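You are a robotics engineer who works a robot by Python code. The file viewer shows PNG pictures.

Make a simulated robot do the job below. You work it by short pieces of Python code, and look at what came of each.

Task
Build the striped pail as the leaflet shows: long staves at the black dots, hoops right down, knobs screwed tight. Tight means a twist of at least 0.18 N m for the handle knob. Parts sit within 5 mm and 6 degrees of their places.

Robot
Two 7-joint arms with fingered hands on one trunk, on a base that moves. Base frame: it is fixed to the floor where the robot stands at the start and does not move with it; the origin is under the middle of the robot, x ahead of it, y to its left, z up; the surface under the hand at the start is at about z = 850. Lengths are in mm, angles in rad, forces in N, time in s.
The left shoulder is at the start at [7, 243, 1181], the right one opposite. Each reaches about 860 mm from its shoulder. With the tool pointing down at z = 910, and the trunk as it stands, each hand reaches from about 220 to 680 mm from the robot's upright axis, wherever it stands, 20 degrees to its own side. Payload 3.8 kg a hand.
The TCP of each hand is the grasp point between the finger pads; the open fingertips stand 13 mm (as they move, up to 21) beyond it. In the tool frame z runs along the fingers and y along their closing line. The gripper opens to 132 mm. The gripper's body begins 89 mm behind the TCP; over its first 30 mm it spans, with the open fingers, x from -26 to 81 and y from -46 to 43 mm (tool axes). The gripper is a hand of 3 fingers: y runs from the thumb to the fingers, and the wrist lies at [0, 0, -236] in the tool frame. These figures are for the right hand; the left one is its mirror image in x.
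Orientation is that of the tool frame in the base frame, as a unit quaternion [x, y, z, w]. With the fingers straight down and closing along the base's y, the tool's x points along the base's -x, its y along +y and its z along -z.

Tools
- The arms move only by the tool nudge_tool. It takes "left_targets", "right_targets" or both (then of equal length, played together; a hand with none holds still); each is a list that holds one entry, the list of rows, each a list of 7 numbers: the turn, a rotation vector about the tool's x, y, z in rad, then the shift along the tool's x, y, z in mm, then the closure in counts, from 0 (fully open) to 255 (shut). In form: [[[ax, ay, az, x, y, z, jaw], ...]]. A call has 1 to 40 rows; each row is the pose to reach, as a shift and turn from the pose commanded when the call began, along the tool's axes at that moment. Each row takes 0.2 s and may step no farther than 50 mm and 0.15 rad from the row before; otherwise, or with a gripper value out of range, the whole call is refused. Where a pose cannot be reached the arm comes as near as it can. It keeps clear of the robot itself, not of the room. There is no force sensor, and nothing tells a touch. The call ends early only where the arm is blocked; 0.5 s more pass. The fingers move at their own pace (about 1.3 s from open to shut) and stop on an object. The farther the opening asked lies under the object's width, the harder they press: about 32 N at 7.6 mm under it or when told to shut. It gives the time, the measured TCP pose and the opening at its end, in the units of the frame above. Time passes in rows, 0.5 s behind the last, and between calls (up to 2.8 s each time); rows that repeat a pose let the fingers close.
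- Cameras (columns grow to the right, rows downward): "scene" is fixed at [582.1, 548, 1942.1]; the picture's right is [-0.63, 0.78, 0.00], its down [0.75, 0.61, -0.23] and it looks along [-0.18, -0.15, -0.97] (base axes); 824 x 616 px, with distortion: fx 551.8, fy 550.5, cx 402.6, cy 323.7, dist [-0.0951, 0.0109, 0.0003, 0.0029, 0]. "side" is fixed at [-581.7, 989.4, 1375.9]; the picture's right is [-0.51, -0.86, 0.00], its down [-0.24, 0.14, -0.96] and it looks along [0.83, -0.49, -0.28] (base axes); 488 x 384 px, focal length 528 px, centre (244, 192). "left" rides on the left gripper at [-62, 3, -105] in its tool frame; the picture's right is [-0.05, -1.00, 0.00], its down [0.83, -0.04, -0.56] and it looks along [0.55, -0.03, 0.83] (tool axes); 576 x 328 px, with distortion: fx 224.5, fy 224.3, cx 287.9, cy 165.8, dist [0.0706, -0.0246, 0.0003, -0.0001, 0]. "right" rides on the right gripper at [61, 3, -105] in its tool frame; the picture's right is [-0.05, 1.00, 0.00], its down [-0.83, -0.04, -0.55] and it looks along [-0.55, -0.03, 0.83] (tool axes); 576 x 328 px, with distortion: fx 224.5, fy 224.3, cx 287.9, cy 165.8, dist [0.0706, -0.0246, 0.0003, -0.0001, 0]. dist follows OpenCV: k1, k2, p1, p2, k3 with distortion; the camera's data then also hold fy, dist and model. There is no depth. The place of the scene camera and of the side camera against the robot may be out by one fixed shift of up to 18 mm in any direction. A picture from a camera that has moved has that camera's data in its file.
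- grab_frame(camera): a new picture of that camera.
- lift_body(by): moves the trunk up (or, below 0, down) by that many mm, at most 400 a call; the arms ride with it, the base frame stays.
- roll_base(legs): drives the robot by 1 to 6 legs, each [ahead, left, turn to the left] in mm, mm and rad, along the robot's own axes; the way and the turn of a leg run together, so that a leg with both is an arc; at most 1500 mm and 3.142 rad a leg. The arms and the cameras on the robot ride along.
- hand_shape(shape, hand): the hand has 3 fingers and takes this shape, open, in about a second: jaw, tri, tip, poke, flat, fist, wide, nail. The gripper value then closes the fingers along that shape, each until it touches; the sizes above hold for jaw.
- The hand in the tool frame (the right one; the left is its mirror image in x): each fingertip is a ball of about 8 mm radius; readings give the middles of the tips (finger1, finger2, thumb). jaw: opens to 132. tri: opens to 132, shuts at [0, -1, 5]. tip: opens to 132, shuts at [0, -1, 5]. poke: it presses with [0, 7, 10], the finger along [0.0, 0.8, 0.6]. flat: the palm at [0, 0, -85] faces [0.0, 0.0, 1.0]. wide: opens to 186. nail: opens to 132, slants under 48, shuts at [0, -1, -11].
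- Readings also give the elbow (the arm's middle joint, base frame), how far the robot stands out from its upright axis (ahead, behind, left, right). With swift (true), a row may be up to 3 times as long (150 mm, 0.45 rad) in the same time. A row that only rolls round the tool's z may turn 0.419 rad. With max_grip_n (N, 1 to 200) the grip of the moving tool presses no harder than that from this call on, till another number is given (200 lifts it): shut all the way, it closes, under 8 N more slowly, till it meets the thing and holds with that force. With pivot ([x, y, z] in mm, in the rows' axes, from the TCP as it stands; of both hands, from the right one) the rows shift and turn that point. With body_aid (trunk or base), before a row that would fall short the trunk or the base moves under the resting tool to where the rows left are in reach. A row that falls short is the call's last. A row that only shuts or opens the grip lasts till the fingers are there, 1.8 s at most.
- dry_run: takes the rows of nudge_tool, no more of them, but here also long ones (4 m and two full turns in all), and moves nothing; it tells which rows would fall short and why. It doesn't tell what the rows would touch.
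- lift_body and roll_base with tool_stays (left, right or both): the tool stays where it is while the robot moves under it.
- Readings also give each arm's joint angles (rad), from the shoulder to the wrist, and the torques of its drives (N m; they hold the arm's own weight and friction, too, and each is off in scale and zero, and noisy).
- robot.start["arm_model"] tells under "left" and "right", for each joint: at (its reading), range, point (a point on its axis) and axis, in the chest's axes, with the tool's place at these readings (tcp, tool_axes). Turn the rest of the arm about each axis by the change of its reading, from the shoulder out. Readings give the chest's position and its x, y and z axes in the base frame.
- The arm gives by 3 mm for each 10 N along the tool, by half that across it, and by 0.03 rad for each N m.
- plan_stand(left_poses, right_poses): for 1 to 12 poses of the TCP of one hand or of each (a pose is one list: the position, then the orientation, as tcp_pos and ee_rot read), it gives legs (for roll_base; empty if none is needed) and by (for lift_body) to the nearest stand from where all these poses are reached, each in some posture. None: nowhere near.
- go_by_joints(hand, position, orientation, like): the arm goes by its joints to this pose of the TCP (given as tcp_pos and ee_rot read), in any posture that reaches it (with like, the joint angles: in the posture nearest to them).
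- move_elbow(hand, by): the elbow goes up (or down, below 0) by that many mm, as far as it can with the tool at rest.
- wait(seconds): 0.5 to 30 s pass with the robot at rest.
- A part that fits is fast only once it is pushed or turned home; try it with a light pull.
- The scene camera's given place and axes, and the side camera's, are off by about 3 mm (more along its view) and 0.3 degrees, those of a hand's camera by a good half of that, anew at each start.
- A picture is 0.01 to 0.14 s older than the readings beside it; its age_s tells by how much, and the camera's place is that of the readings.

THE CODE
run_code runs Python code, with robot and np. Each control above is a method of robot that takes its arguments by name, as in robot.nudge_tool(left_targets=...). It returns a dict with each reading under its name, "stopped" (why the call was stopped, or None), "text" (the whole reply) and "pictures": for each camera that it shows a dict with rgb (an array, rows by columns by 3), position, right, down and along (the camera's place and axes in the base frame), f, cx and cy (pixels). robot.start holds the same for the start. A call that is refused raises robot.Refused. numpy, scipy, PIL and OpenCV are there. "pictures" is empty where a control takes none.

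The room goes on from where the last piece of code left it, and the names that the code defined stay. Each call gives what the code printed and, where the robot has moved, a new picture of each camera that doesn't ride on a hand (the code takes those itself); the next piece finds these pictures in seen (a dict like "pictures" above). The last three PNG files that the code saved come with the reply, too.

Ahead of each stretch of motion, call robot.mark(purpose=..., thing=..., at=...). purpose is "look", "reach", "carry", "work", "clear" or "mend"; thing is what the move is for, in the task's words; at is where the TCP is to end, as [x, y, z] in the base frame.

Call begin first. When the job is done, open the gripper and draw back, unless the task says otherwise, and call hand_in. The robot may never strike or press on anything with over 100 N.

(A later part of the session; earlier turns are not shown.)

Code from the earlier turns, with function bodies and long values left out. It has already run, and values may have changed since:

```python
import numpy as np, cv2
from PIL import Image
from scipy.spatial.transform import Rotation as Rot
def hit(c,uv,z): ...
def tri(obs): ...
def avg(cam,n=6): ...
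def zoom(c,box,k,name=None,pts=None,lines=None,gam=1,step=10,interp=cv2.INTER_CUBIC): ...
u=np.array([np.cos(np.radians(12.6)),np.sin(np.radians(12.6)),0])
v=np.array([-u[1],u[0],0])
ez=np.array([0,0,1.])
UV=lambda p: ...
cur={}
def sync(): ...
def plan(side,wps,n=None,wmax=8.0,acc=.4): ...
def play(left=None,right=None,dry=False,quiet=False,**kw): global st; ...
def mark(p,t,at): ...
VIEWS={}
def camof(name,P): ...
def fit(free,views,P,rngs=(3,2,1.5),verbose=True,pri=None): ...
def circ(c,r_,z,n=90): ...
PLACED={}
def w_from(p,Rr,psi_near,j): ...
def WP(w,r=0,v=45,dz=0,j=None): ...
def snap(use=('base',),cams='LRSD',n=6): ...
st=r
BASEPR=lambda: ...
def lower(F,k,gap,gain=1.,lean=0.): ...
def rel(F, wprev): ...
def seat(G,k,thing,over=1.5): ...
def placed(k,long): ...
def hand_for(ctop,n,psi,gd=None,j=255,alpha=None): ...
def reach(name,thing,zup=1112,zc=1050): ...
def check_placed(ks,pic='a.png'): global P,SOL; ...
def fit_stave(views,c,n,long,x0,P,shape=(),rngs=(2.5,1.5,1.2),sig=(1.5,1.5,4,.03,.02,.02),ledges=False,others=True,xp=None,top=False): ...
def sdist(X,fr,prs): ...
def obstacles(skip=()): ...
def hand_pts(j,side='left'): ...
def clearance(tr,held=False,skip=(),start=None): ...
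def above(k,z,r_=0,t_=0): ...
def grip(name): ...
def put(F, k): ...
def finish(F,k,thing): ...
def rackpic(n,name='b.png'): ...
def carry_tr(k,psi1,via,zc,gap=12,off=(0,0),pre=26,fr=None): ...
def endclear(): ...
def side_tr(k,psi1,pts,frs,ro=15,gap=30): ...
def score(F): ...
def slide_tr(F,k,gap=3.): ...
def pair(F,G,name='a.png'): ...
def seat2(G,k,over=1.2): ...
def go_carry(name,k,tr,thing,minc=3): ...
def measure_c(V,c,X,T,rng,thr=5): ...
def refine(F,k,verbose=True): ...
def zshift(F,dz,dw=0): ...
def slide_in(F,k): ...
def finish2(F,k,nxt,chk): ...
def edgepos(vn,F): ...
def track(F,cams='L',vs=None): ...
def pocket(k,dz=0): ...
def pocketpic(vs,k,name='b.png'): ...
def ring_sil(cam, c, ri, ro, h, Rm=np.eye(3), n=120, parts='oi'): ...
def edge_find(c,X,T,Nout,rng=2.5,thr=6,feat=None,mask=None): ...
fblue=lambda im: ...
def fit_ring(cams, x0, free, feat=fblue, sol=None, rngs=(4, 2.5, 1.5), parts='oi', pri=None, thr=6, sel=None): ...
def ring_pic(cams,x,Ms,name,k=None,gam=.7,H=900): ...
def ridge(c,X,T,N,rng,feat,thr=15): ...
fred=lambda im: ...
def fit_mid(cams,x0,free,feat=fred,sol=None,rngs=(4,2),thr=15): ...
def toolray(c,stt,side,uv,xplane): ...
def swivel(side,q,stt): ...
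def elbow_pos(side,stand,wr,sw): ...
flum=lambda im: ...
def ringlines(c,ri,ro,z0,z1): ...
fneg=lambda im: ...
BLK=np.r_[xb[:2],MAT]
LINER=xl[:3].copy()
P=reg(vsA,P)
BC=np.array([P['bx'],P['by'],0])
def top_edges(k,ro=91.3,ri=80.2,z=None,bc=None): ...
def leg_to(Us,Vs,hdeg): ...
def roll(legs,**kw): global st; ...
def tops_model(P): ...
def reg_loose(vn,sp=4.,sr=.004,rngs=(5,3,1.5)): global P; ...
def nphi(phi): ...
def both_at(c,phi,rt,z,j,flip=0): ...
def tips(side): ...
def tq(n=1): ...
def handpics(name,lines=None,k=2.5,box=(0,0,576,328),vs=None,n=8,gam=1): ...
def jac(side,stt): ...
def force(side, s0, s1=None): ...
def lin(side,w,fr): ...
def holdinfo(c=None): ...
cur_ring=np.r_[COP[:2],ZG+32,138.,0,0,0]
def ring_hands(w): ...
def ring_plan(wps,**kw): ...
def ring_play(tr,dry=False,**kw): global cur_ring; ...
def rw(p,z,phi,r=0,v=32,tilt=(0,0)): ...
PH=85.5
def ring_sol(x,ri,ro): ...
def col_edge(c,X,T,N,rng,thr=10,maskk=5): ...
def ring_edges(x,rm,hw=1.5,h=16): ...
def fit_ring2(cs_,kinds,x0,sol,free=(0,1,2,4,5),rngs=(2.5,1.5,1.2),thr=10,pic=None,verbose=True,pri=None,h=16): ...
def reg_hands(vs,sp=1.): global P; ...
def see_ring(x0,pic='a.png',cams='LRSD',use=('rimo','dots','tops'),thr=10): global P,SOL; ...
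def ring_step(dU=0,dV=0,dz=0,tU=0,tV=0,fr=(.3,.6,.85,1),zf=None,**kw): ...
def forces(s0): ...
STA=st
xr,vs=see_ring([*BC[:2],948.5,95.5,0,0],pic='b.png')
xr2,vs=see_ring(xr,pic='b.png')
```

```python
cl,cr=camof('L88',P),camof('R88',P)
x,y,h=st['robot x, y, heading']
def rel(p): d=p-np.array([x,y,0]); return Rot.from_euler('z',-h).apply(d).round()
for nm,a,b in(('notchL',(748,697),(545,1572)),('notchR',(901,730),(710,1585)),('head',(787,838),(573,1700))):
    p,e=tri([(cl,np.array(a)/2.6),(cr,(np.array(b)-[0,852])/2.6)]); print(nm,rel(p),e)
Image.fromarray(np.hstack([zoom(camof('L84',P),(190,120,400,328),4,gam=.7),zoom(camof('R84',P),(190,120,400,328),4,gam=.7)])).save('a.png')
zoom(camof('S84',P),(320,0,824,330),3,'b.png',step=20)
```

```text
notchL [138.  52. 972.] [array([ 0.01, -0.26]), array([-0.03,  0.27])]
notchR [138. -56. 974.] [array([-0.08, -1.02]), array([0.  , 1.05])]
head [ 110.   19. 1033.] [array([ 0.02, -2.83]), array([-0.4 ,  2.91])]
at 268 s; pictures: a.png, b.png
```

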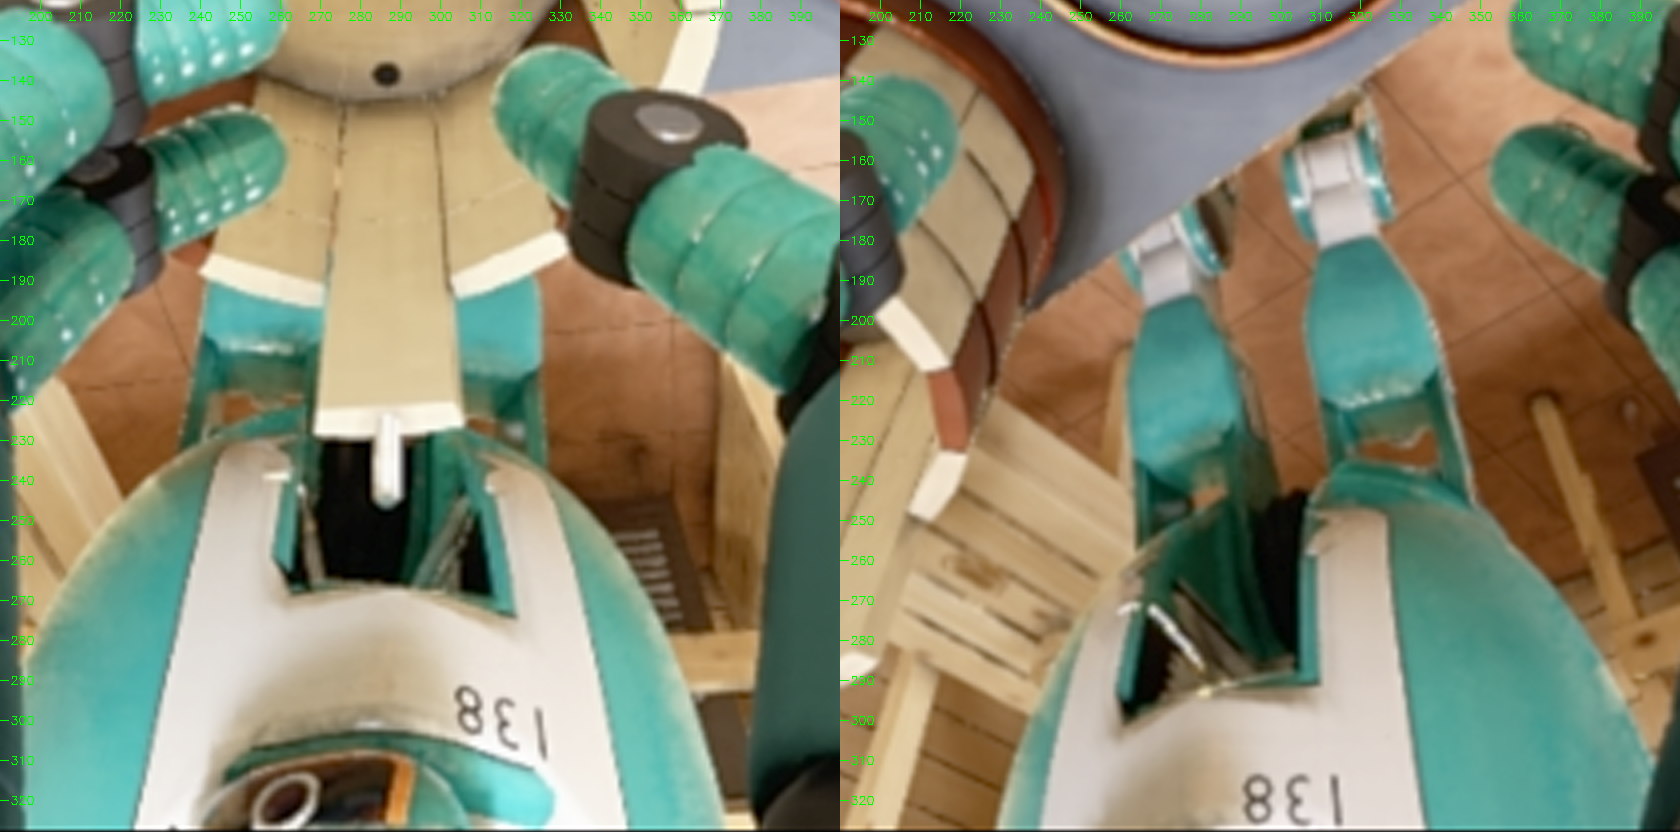

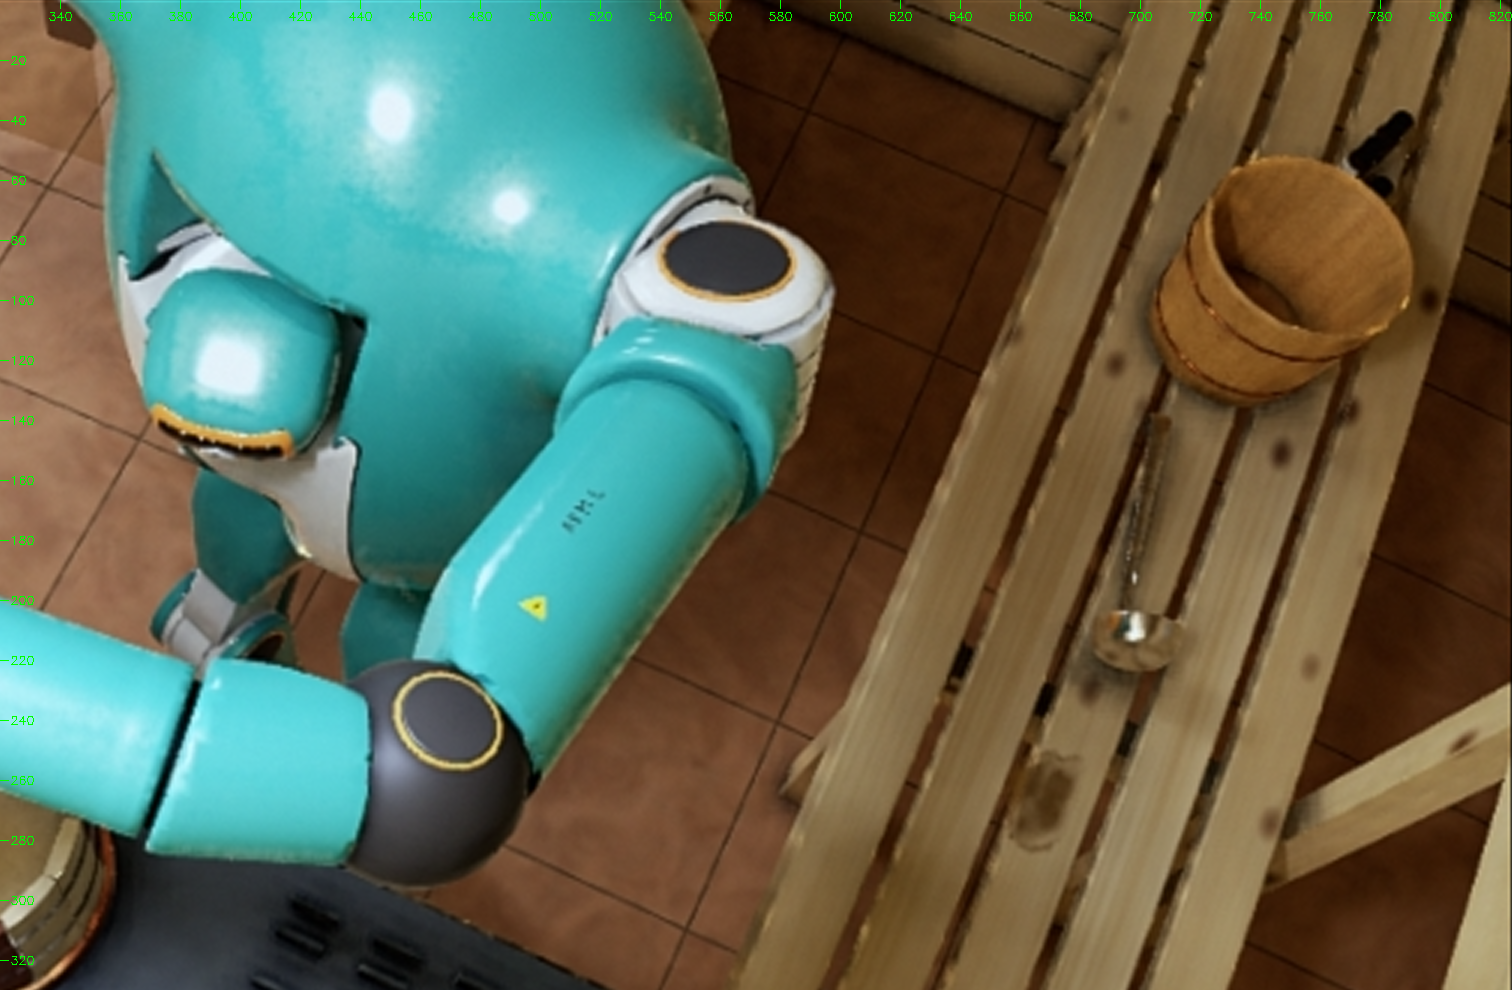

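```python
cs=camof('S77',P)
def rel0(p,b=(8.5,109.7,.262)): return Rot.from_euler('z',-b[2]).apply(p-np.array([b[0],b[1],0])).round()
for nm,uv,zs in(('toeR',(376,262),(0,40)),('toeL',(429,287),(0,40)),('ankleR',(375,207),(100,200)),('ankleL',(432,232),(100,200)),('kneeR',(377,190),(400,550)),('kneeL',(440,212),(400,550))):
    print(nm,[rel0(hit(cs,np.array(uv,float),z)) for z in zs])
c84=camof('R84',P); s84=camof('S84',P)
p,e=tri([(c84,np.array([315.,163])),(s84,np.array([388.,210]))]); print('ankle',rel(p),e)
print('bench',[UV(hit(cs,np.array(uv,float),z)) for uv in((600,236),(680,35)) for z in(400,500)])
B=BLK.copy(); res=[]
for phi in(90,100,110):
  n_=nphi(phi)
  for Us in range(110,171,10):
    for Vs in range(260,401,20):
      for h in np.arange(12.6,40,5):
        stand=(Us,Vs,h); d=[elbow_pos(s,stand,B*[1,1,0]+n_*r_*sg+ez*z,70)[0] for s,sg in(('left',1),('right',-1)) for r_,z in((182,1115),(168,1260))]
        if max(d)<592: res.append((Us,Vs,round(h,1),phi,round(max(d))))
print(res[:40])
```

```text
toeR [array([ 78., -95.,   0.]), array([ 90., -88.,  40.])]
toeL [array([ 89., 122.,   0.]), array([101., 125.,  40.])]
ankleR [array([ -81., -167.,  100.]), array([ -41., -143.,  200.])]
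ankleL [array([-74.,  59., 100.]), array([-34.,  71., 200.])]
kneeR [array([ -13., -113.,  400.]), array([ 54., -75., 550.])]
kneeL [array([-22.,  91., 400.]), array([ 45., 109., 550.])]
ankle [  67. -103.  430.] [array([0.14, 0.11]), array([-0.03,  0.25])]
bench [array([-137.9,  658.7,  400. ]), array([-84.1, 642.3, 500. ]), array([-971. ,  650.2,  400. ]), array([-862.8,  634.3,  500. ])]
[(140, 360, np.float64(12.6), 90, 590), (140, 380, np.float64(12.6), 90, 586), (140, 400, np.float64(12.6), 90, 582), (150, 280, np.float64(17.6), 90, 592), (150, 300, np.float64(17.6), 90, 589), (150, 320, np.float64(12.6), 90, 590), (150, 320, np.float64(17.6), 90, 587), (150, 340, np.float64(12.6), 90, 585), (150, 340, np.float64(17.6), 90, 585), (150, 360, np.float64(12.6), 90, 580), (150, 360, np.float64(17.6), 90, 584), (150, 380, np.float64(12.6), 90, 576), (150, 380, np.float64(17.6), 90, 584), (150, 400, np.float64(12.6), 90, 573), (150, 400, np.float64(17.6), 90, 584), (160, 260, np.float64(17.6), 90, 586), (160, 280, np.float64(17.6), 90, 582), (160, 300, np.float64(12.6), 90, 586), (160, 300, np.float64(17.6), 90, 579), (160, 320, np.float64(12.6), 90, 580), (160, 320, np.float64(17.6), 90, 577), (160, 340, np.float64(12.6), 90, 575), (160, 340, np.float64(17.6), 90, 575), (160, 360, np.float64(12.6), 90, 570), (160, 360, np.float64(17.6), 90, 574), (160, 380, np.float64(12.6), 90, 566), (160, 380, np.float64(17.6), 90, 574), (160, 400, np.float64(12.6), 90, 563), (160, 400, np.float64(17.6), 90, 574), (170, 260, np.float64(12.6), 90, 591), (170, 260, np.float64(17.6), 90, 576), (170, 280, np.float64(12.6), 90, 584), (170, 280, np.float64(17.6), 90, 572), (170, 300, np.float64(12.6), 90, 577), (170, 300, np.float64(17.6), 90, 569), (170, 300, np.float64(22.6), 90, 590), (170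, 320, np.float64(12.6), 90, 571), (170, 320, np.float64(17.6), 90, 567), (170, 320, np.float64(22.6), 90, 587), (170, 340, np.float64(12.6), 90, 566)]
at 268 s; pictures: none, as the robot has not moved
```

```python
EXTRA=ring_sol(xr2,94,97); HOOP1=xr2.copy()
a=cur['left'].copy(); b=cur['right'].copy(); n_=nphi(PH)
def sh(w,d,z=None,psi=None,j=None,flat=True):
    w=w.copy(); w[:3]+=d
    if z is not None: w[2]=z
    if psi is not None: w[3]=psi
    if j is not None: w[6]=j
    if flat: w[4:6]=0
    return w
wl=[WP(sh(a,n_*13+ez*3),v=7,r=2),WP(sh(a,n_*13,1035),v=34,r=14),WP(sh(a,n_*55,1118,-7,60),v=40)]
wr=[WP(sh(b,-n_*13+ez*3),v=7,r=2),WP(sh(b,-n_*13,1035),v=34,r=14),WP(sh(b,-n_*55,1118,b[3]-36,110),v=40)]
N_=max(len(plan('left',wl)),len(plan('right',wr))); trl=plan('left',wl,n=N_); trr=plan('right',wr,n=N_)
t=play(left=trl,right=trr,dry=True).split('\n')[0]; print(N_,t)
for p_,q_ in zip(trl,trr): print(UV(p_[:3]),p_[[3,6]].round(),UV(q_[:3]),q_[[3,6]].round())
```

```text
12 every row is in reach
[493.1 170.7 942.9] [  8. 201.] [481.2  19.7 944.5] [188. 201.]
[493.3 173.5 943.6] [  8. 201.] [480.9  16.2 945.4] [188. 201.]
[493.7 178.1 944.7] [  8. 201.] [480.5  10.4 946.7] [188. 201.]
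[494.  182.8 955.7] [  8. 201.] [480.3   7.9 971.2] [188. 201.]
[494.  182.8 983.7] [  8. 201.] [ 480.3    7.9 1002.8] [188. 201.]
[ 494.   182.8 1011.8] [  8. 201.] [ 480.1    6.3 1034.9] [187. 197.]
[ 494.3  186.1 1040.7] [  7. 190.] [ 479.5   -2.4 1055.4] [179. 179.]
[ 495.2  197.2 1063.6] [  3. 152.] [ 478.8  -11.  1072.5] [172. 160.]
[ 496.   208.2 1085.5] [ -1. 115.] [ 478.1  -19.7 1089.6] [164. 141.]
[ 496.7  217.3 1103.5] [-4. 85.] [ 477.5  -27.5 1105.3] [158. 124.]
[ 497.2  222.8 1114.4] [-6. 66.] [ 477.1  -32.4 1114.8] [153. 113.]
[ 497.3  224.6 1118. ] [-7. 60.] [ 477.  -34. 1118.] [152. 110.]
at 268 s; pictures: scene, side
```

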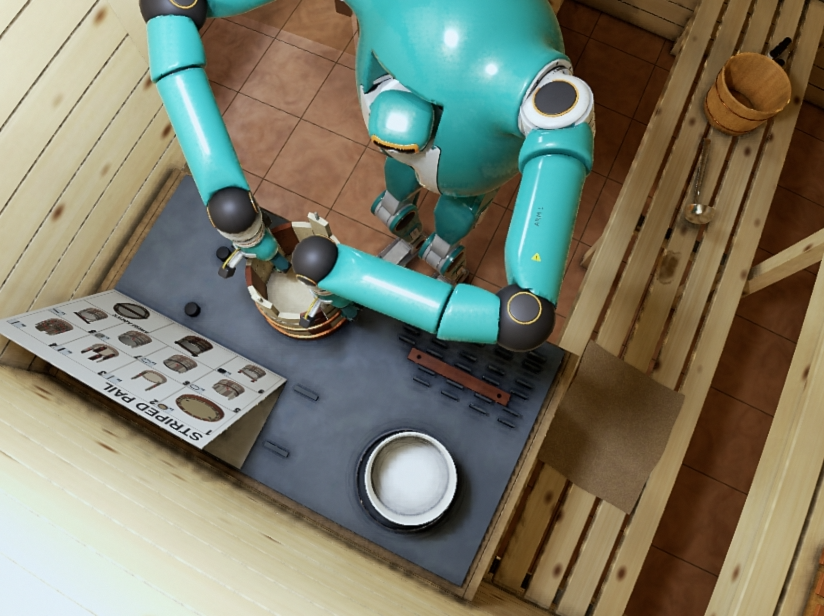

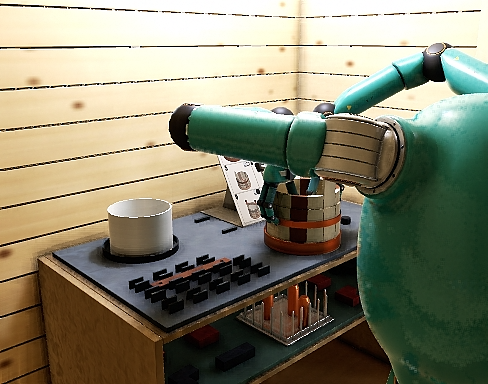

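```python
mark('clear','copper hoop',trr[-1]); play(left=trl,right=trr)
x1,vs=see_ring(HOOP1,pic=None); vsC=vs
Image.fromarray(np.vstack([zoom(camof(n_,P),(0,0,576,328),2.6,step=50) for n_ in vs[:2]])).save('a.png')
ok=abs(x1[2]-949)<1.5 and not st['stopped']; print(ok)
pre={s:np.array(st[s+'_tcp_pos'])-cur[s][:3] for s in cur}
if ok:
    lg=leg_to(165,320,15); print(lg); mark('reach','black hoop',BLK-v*180+ez*250); r=roll([lg]); print(UV(np.r_[r['robot x, y, heading'][:2],0]))
```

```text
12 rows
t 271.6 stopped None base [8.0, 184.3, -0.082] chest [-13.9, 189.9, 1185.1]
left UV [ 497.9  226.  1118.6] err [0.3 1.5 0.6] rot [ 0.23 -0.01  0.  ] open 98.5 elbow [ 432.1  511.9 1288.5] q [1.74, 1.122, -1.124, 1.829, -1.258, 1.765, -0.473]
right UV [ 475.7  -33.1 1118.1] err [-1.4  0.6  0.1] rot [-0.14 -0.56 -0.12] open 76.2 elbow [ 221.1 -181.1 1407.2] q [2.318, 0.775, -1.963, 1.484, -0.838, 1.316, -0.26]
base by scene [-0.59  1.02] L94 [0.6, 0.7, 1.4, 0.2, -1.2, -0.7] R94 [1.5, -1.9, -0.9, 4.7, 1.3, -0.4] 
ring off [ 0.6 -0.2] bottom 933.0 tilt U,V [-0.51 -0.18] []
True
[98.08926243673938, 156.62357879768774, 0.3437993877991494]
t 280.5 stopped stopped in leg 1: the robot was blocked; the commanded pose is now the measured one base [71.4, 287.8, 0.134] chest [47.5, 285.1, 1182.8]
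left UV [ 558.6  408.3 1119.5] err [-2.9  0.6  1.5] rot [ 0.23 -0.1   0.24] open 98.5 elbow [ 430.7  669.5 1288.3] q [1.74, 1.122, -1.124, 1.829, -1.258, 1.765, -0.473]
right UV [ 591.8  150.3 1116.6] err [-5.  -0.9 -1.4] rot [ 0.05 -0.47  0.01] open 76.2 elbow [ 373.1  -49.6 1405.3] q [2.316, 0.773, -1.963, 1.482, -0.838, 1.316, -0.26]
[132.5 265.3   0. ]
at 280 s; pictures: scene, side, a.png
```

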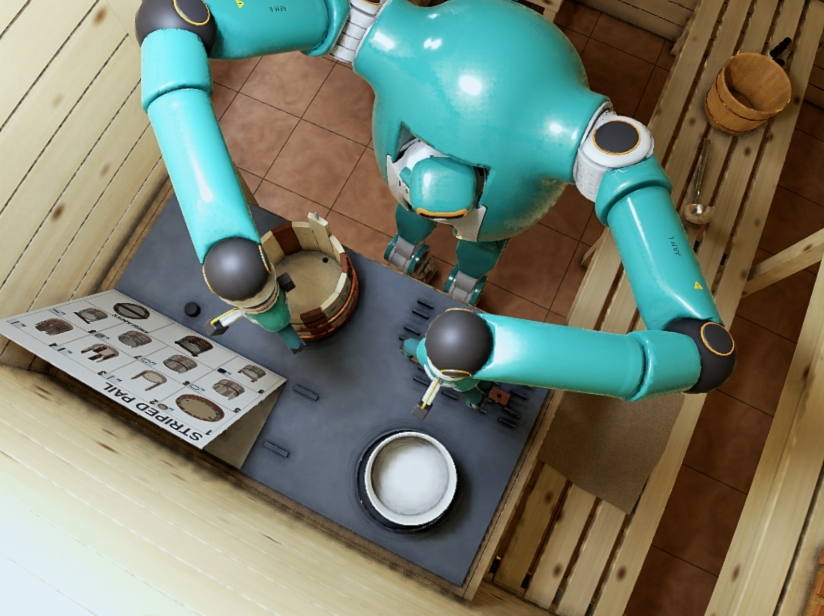

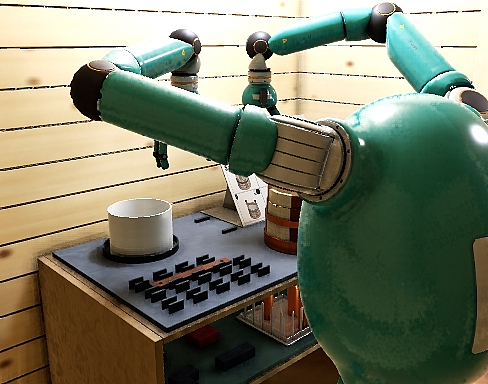

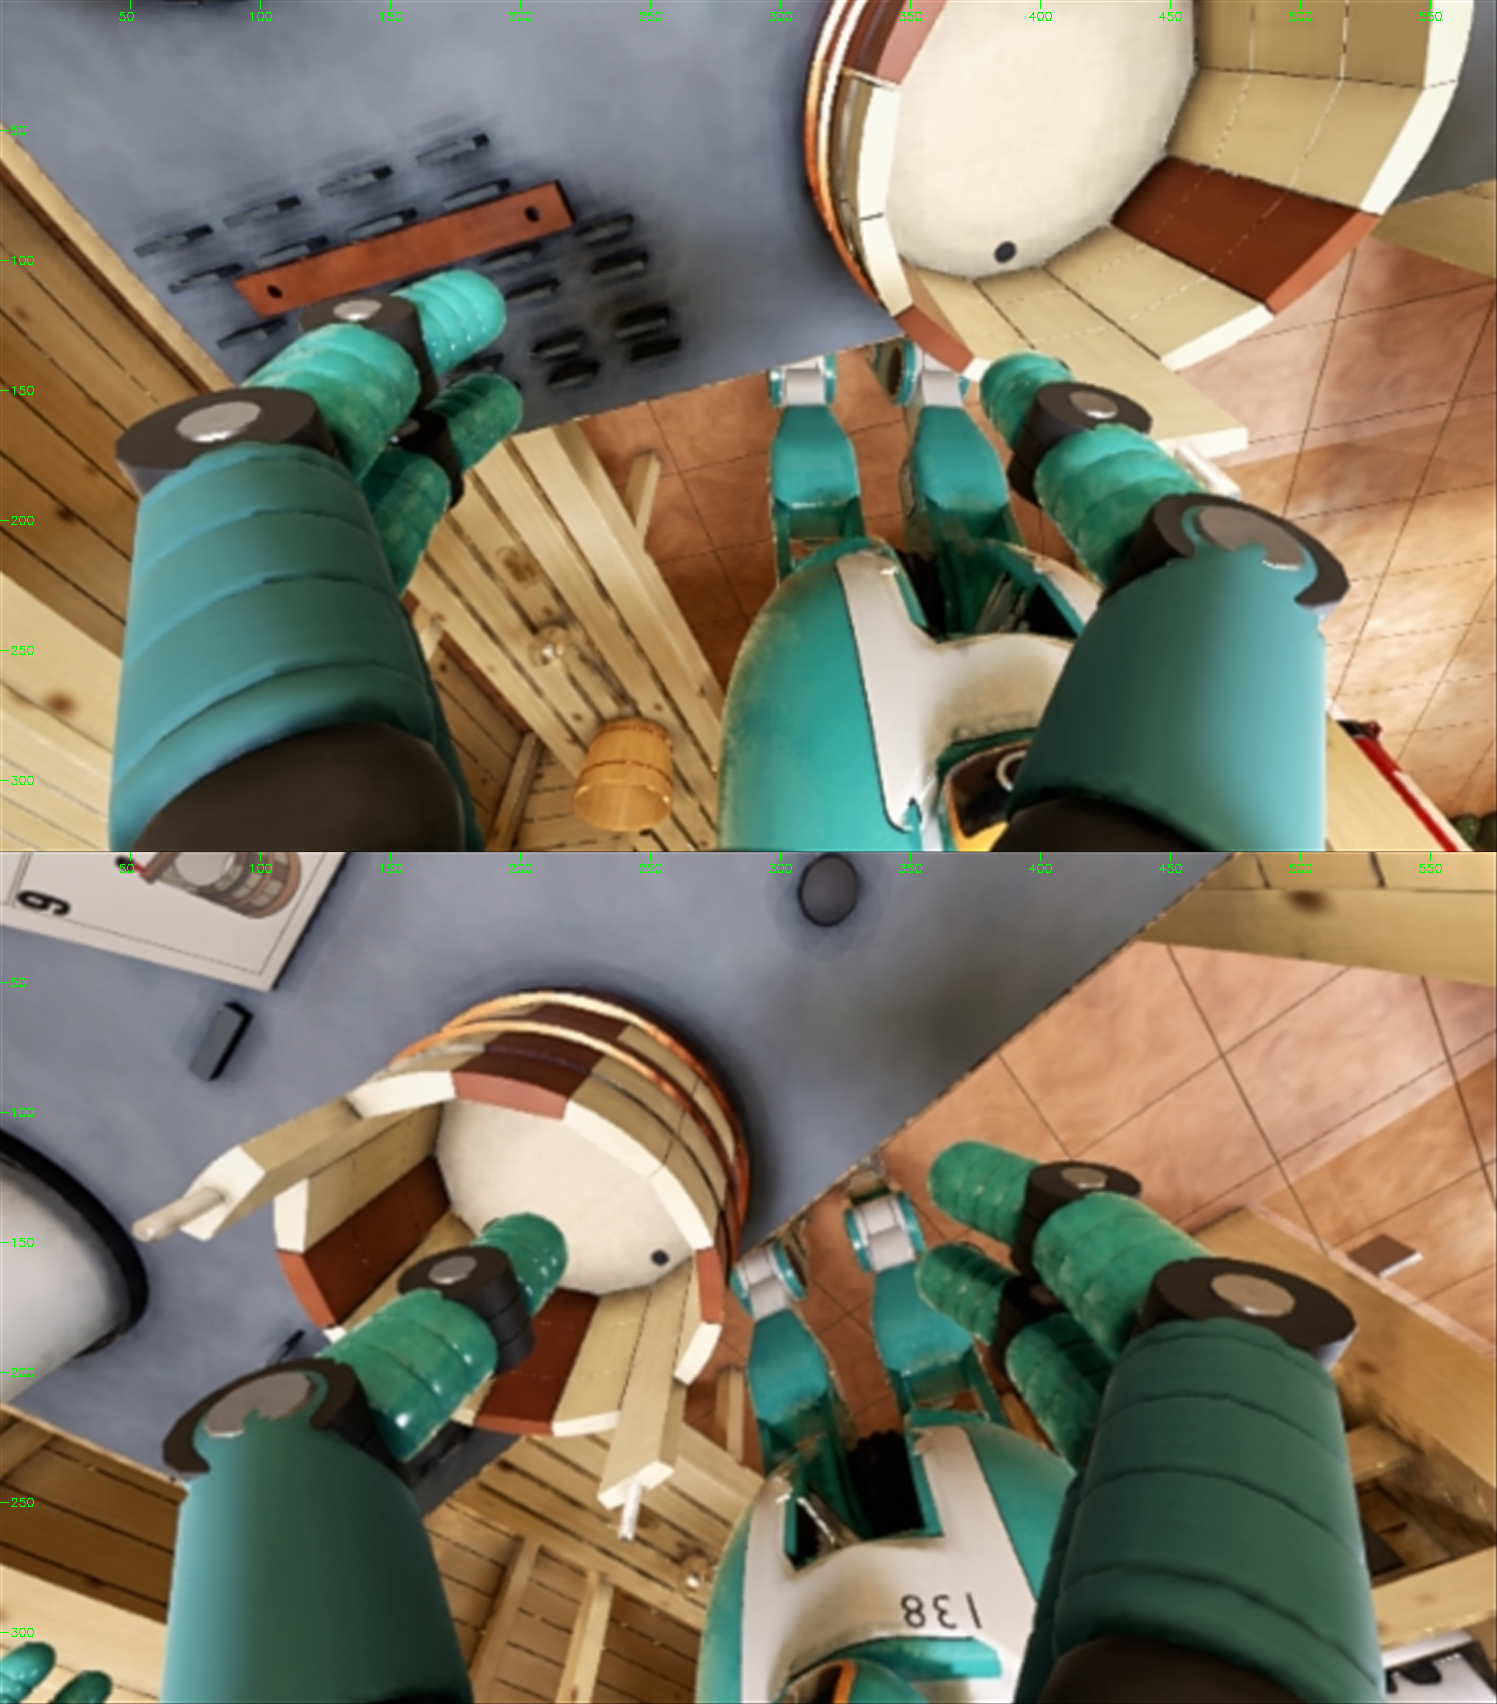

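```python
print(r['text'][-900:]); print(r['stands out'])
EXTRA=[]
cl=avg('left',10); cr=avg('right',10); cS=avg('scene',6)
Image.fromarray(np.vstack([zoom(c,(0,0,576,328),2.6,step=50,gam=.75) for c in (cl,cr)])).save('a.png')
zoom(cS,(350,180,620,340),6,'b.png',gam=.6,step=20)
zoom(VIEWS['D0']['c'],(30,220,400,384),4.5,'c.png',gam=.5,step=20)
```

```text
-58.6, 3.7]]
left_joint angles: [1.74, 1.122, -1.124, 1.829, -1.258, 1.765, -0.473]
left_joint torques: [13.95, 4.39, 5.58, -1.81, -0.08, -0.12, -0.08]
left_elbow: [274.3, 747.3, 1288.3]
right_tcp_pos: [544.8, 275.8, 1116.6]
right_ee_rot: [0.991, -0.135, 0.004, -0.001]
right_opening: 76.2
right_shape: jaw
right_fingertips: [[12.0, 45.0, 5.0], [-12.3, 45.8, 5.8], [0.3, -47.5, 5.1]]
right_joint angles: [2.316, 0.773, -1.963, 1.482, -0.838, 1.316, -0.26]
right_joint torques: [16.78, 4.03, 5.34, -4.27, -0.04, 0.01, 0.2]
right_elbow: [374.9, 33.0, 1405.3]
trunk travel left (down, up): [-482.0, -1.0]
robot x, y, heading: [71.4, 287.8, 0.134]
stands out: [554.0, 280.0, 494.0, 368.0]
chest position: [47.5, 285.1, 1182.8]
chest axes: [[0.9843, 0.1327, -0.1164], [-0.1336, 0.991, -0.0003], [0.1154, 0.0159, 0.9932]]
stopped in leg 1: the robot was blocked; the commanded pose is now the measured one
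[554.0, 280.0, 494.0, 368.0]
at 280 s; pictures: a.png, b.png, c.png
```

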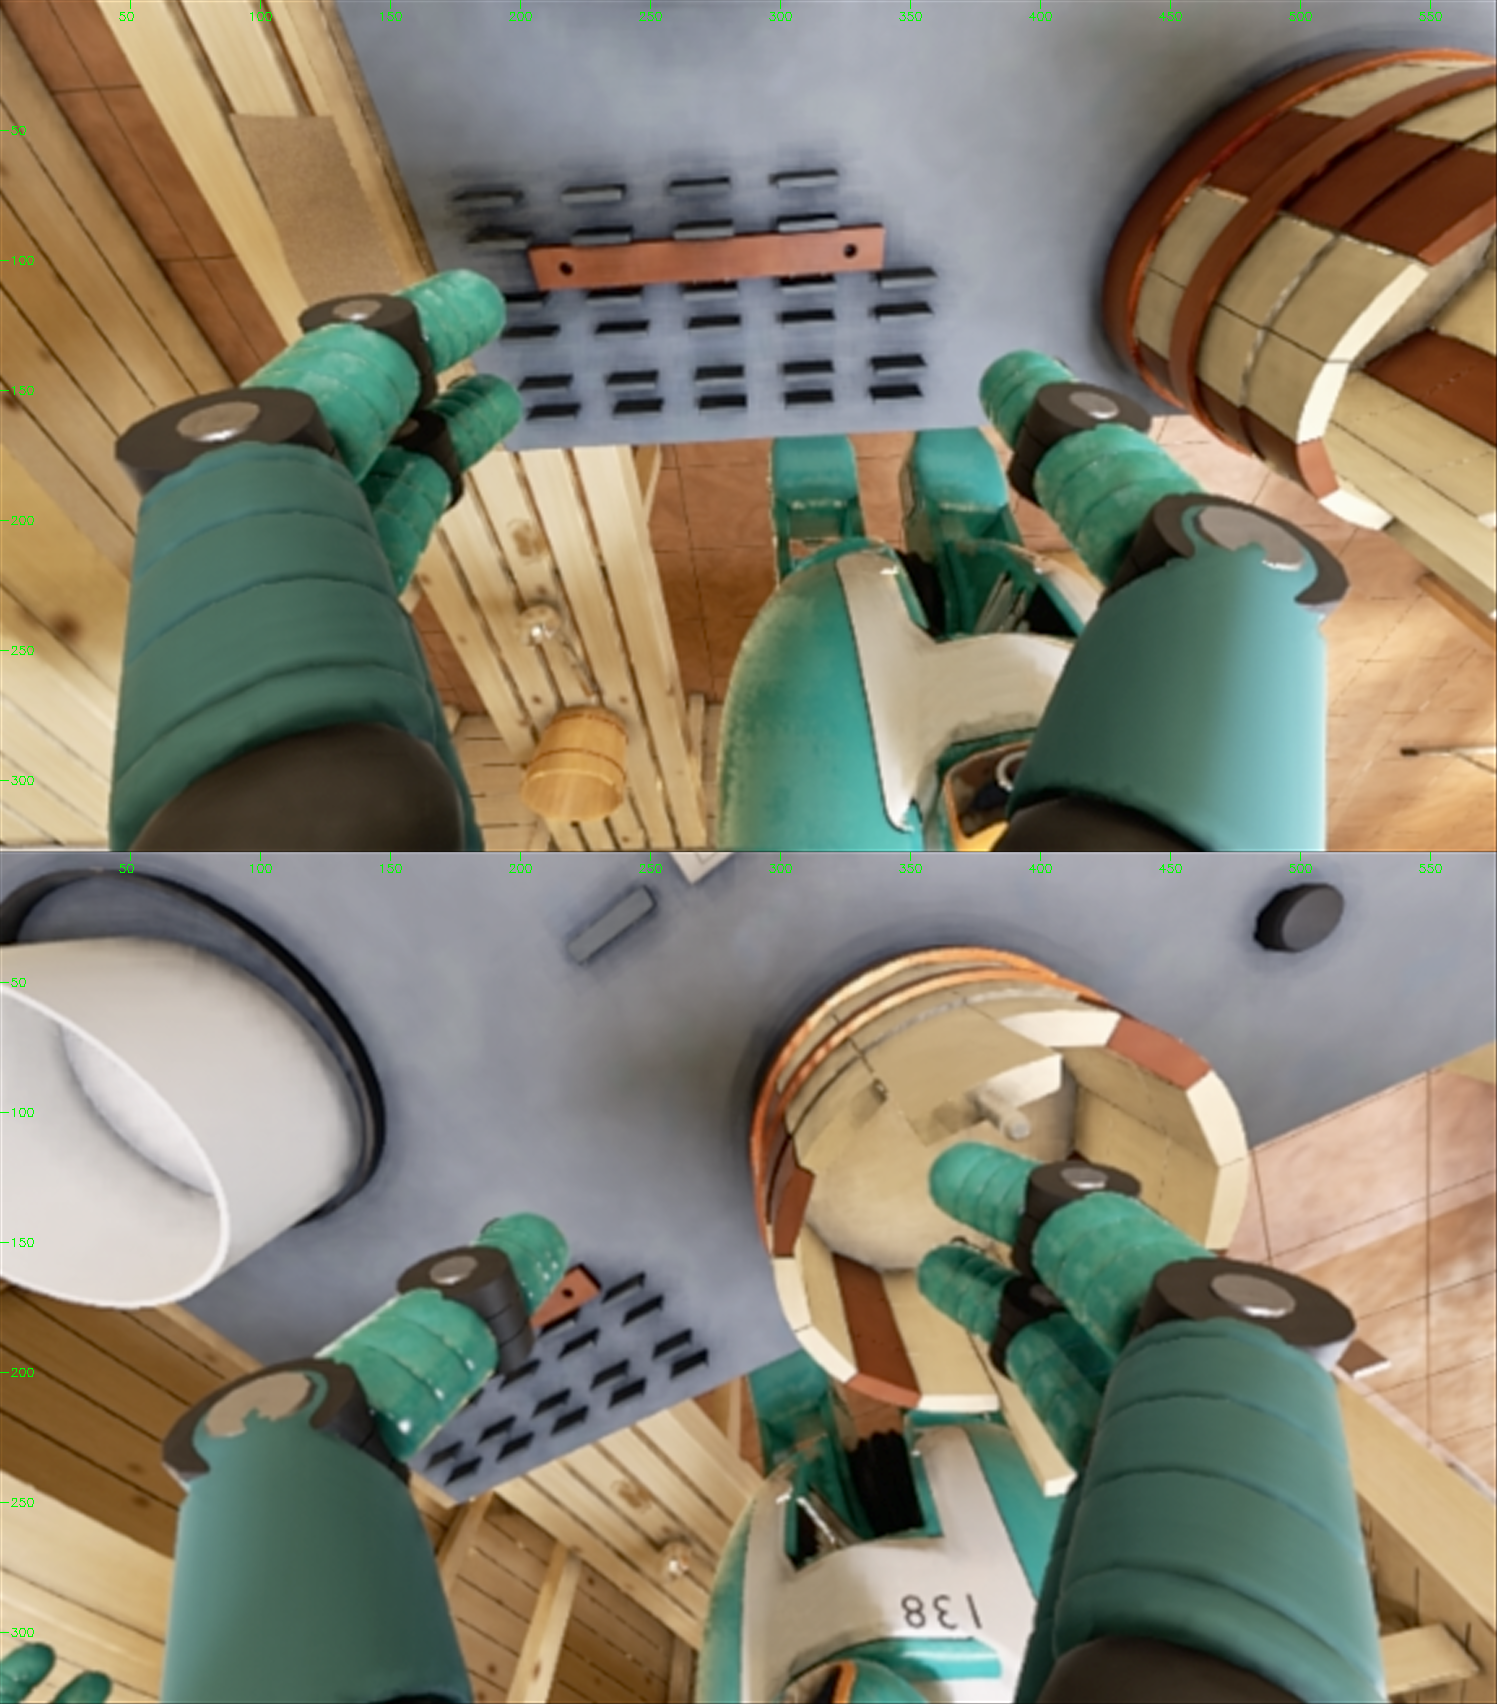

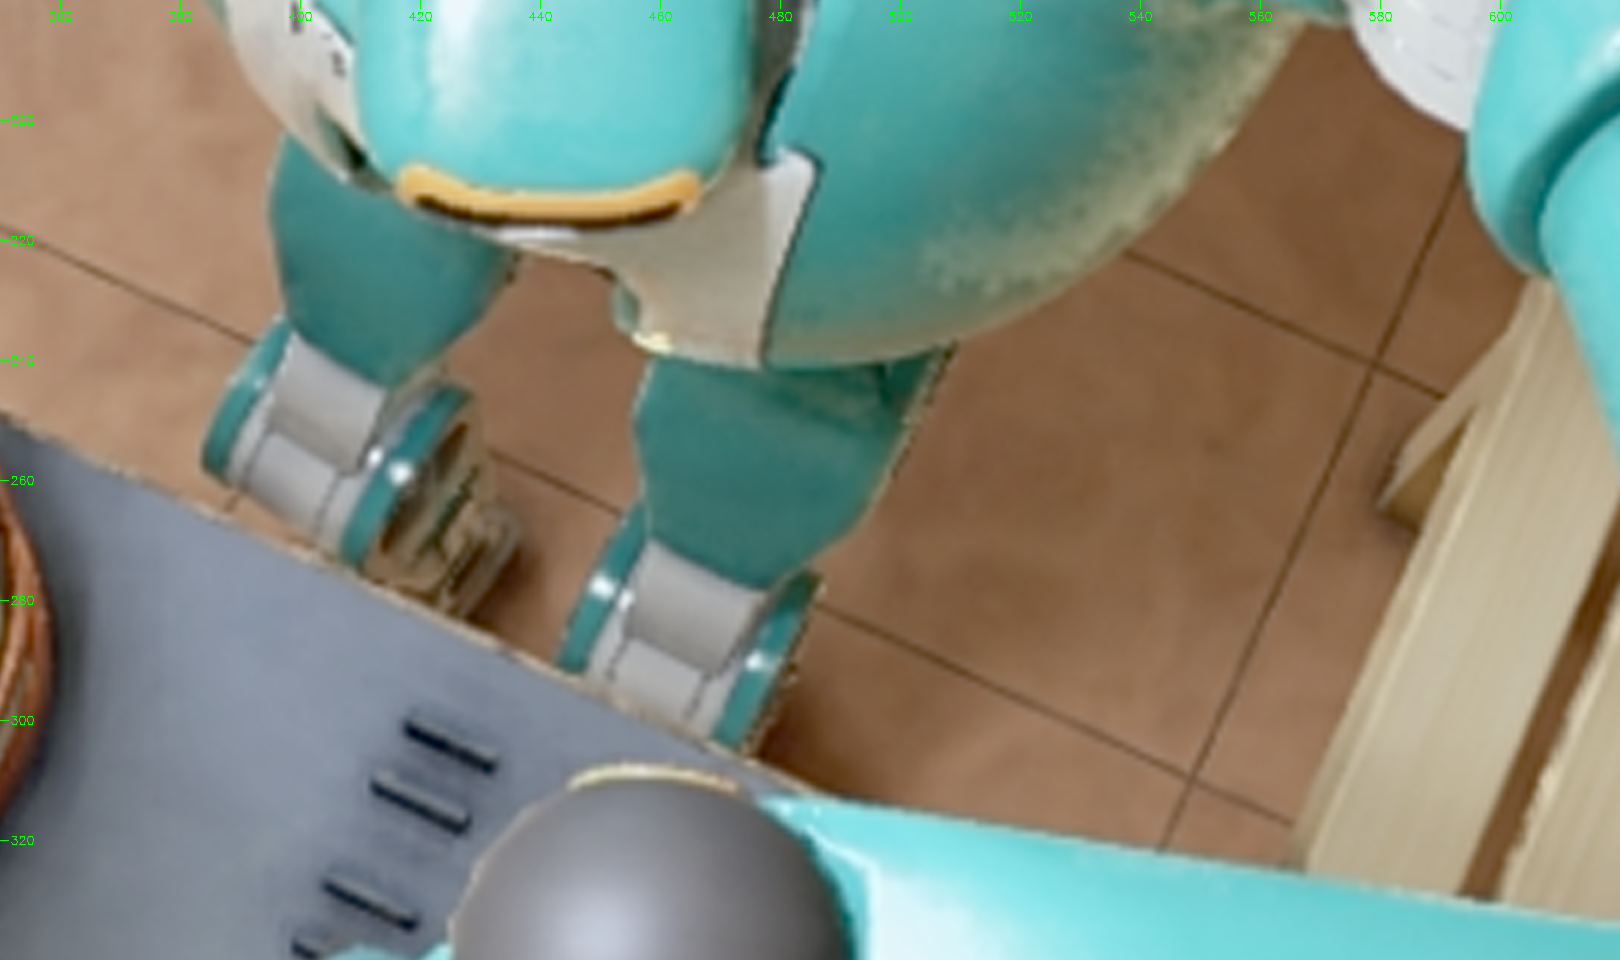

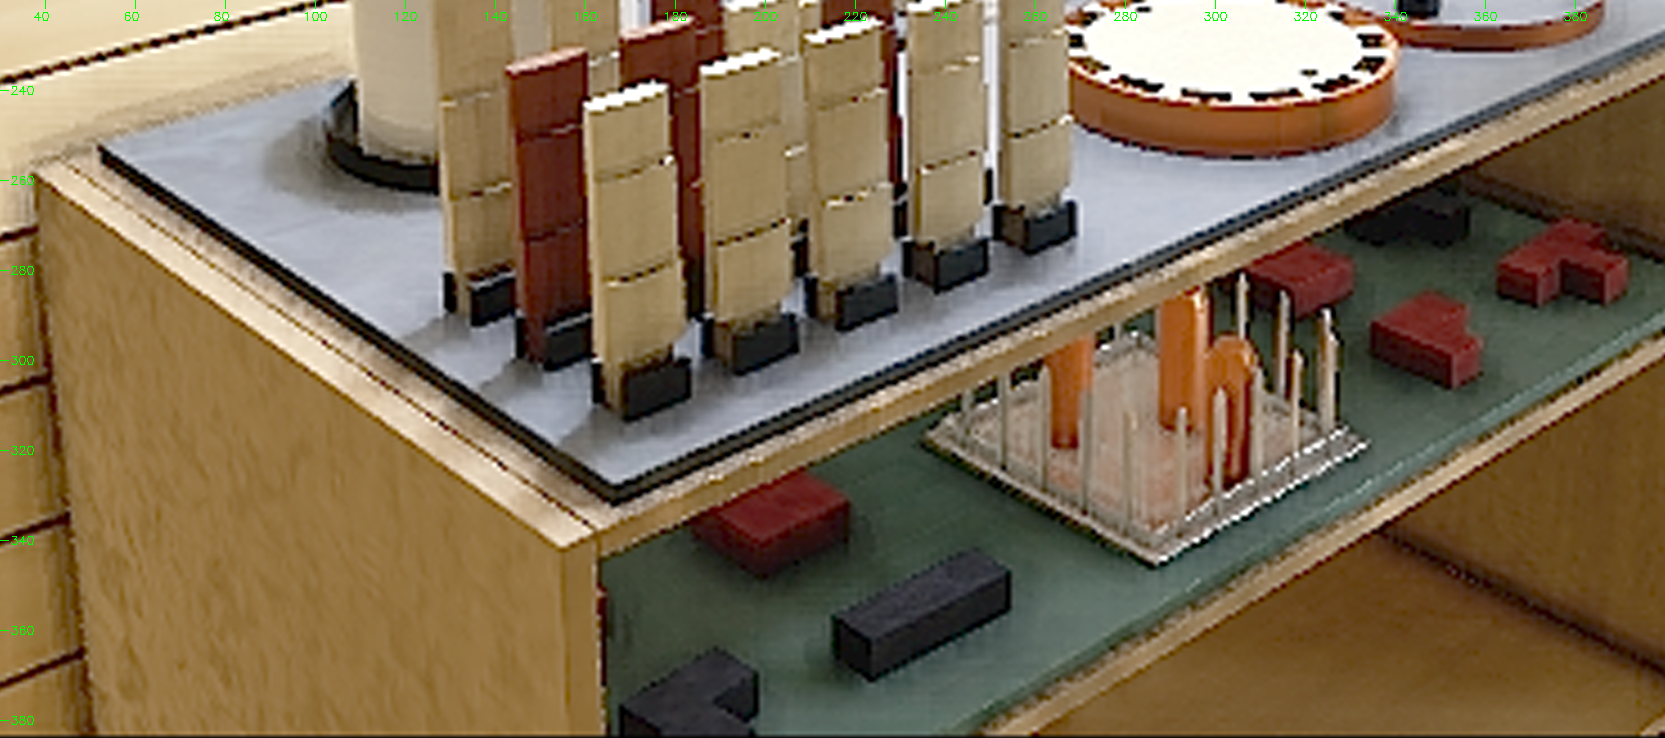

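```python
vs=snap(use=('dots','tops'),cams='LRS',n=8); SOL=list(PLACED.values())+ring_sol(HOOP1,94,97)
Q=fit(['bx','by','NOVIEW'],[vs[2]],P,rngs=(2,1.2),verbose=True); print('pail by scene',np.round([Q[k]-P[k] for k in('bx','by')],2))
def reinit():
    for s in cur: cur[s]=w_from(np.array(st[s+'_tcp_pos']),Rot.from_quat(st[s+'_ee_rot']),cur[s][3],cur[s][6])
    sync()
reinit()
for stand in((122,378,13.6),(122,390,12.6)):
    print(stand,[round(elbow_pos(s,stand,BLK*[1,1,0]+v*r_*sg-u*20+ez*z,70)[0]) for s,sg in(('left',1),('right',-1)) for r_,z in((182,1115),(168,1260))])
lg=leg_to(122,380,13.6); print(lg); mark('reach','black hoop',BLK-v*180+ez*250); r=roll([lg]); print(UV(np.r_[r['robot x, y, heading'][:2],0]))
```

```text
S95 dots 12 med|d| 0.1
S95 tops 127 med|d| 0.12
pail by scene [0.03 0.14]
(122, 378, 13.6) [575, 572, 580, 577]
(122, 390, 12.6) [571, 568, 582, 579]
[-14.387893818949955, 114.33224676182067, 0.10336477827122881]
t 282.8 stopped None base [30.6, 393.7, 0.24] chest [12.2, 391.5, 1184.8]
left UV [ 530.   566.7 1118.4] err [ 5.1  3.1 -1.1] rot [-0.02  0.1  -0.1 ] open 98.5 elbow [ 374.8  815.5 1287.7] q [1.74, 1.122, -1.124, 1.829, -1.258, 1.765, -0.473]
right UV [ 590.6  314.8 1116.1] err [ 5.1  4.2 -0.5] rot [-0.03 -0.12 -0.08] open 76.2 elbow [ 394.8   95.9 1409.3] q [2.316, 0.773, -1.963, 1.484, -0.838, 1.316, -0.26]
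[115.7 377.5   0. ]
at 283 s; pictures: scene, side
```

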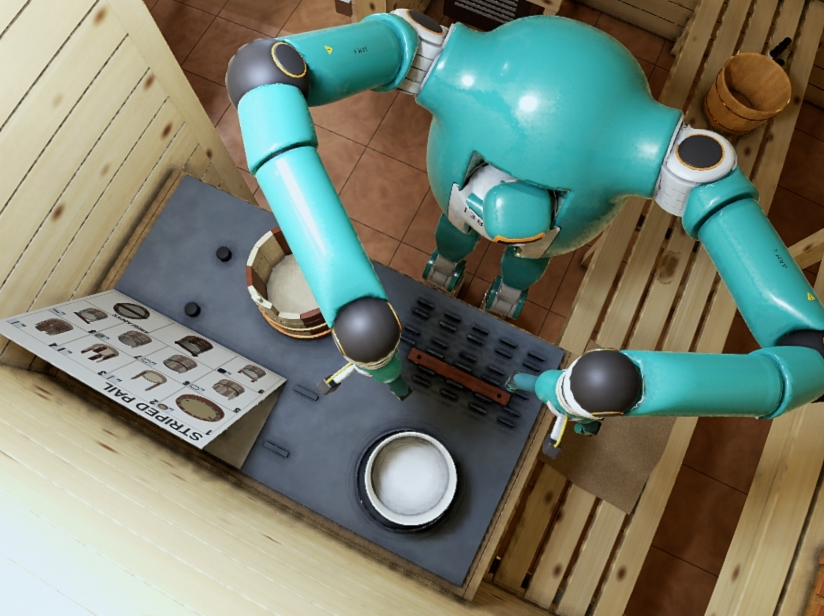

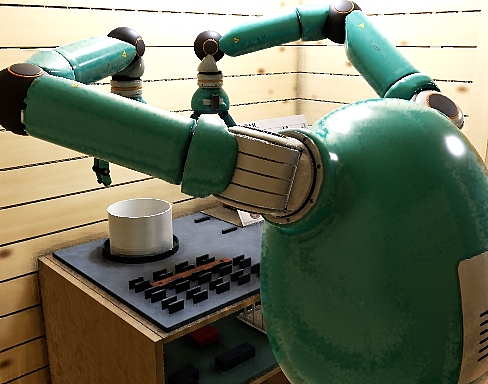

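```python
d=np.mean([np.array(st[s+'_tcp_pos'])-cur[s][:3] for s in cur],0)
for s in cur: cur[s][:3]=(cur[s][:3]+d*[1,1,0]+np.array(st[s+'_tcp_pos']))/2
sync()
vsD=snap(use=('dots','tops'),cams='LRSD',n=12)
Image.fromarray(np.vstack([zoom(camof(n_,P),(0,0,576,328),2.6,step=50,gam=.75,lines=[circ(BLK,93.1,877.7),circ(LINER,77,974.3)]) for n_ in vsD[:2]])).save('a.png')
zoom(camof(vsD[2],P),(170,340,400,490),7,'b.png',gam=.6)
zoom(camof('D77',P),(180,110,330,250),7,'c.png',gam=.8)
```

```text
at 283 s; pictures: a.png, b.png, c.png
```

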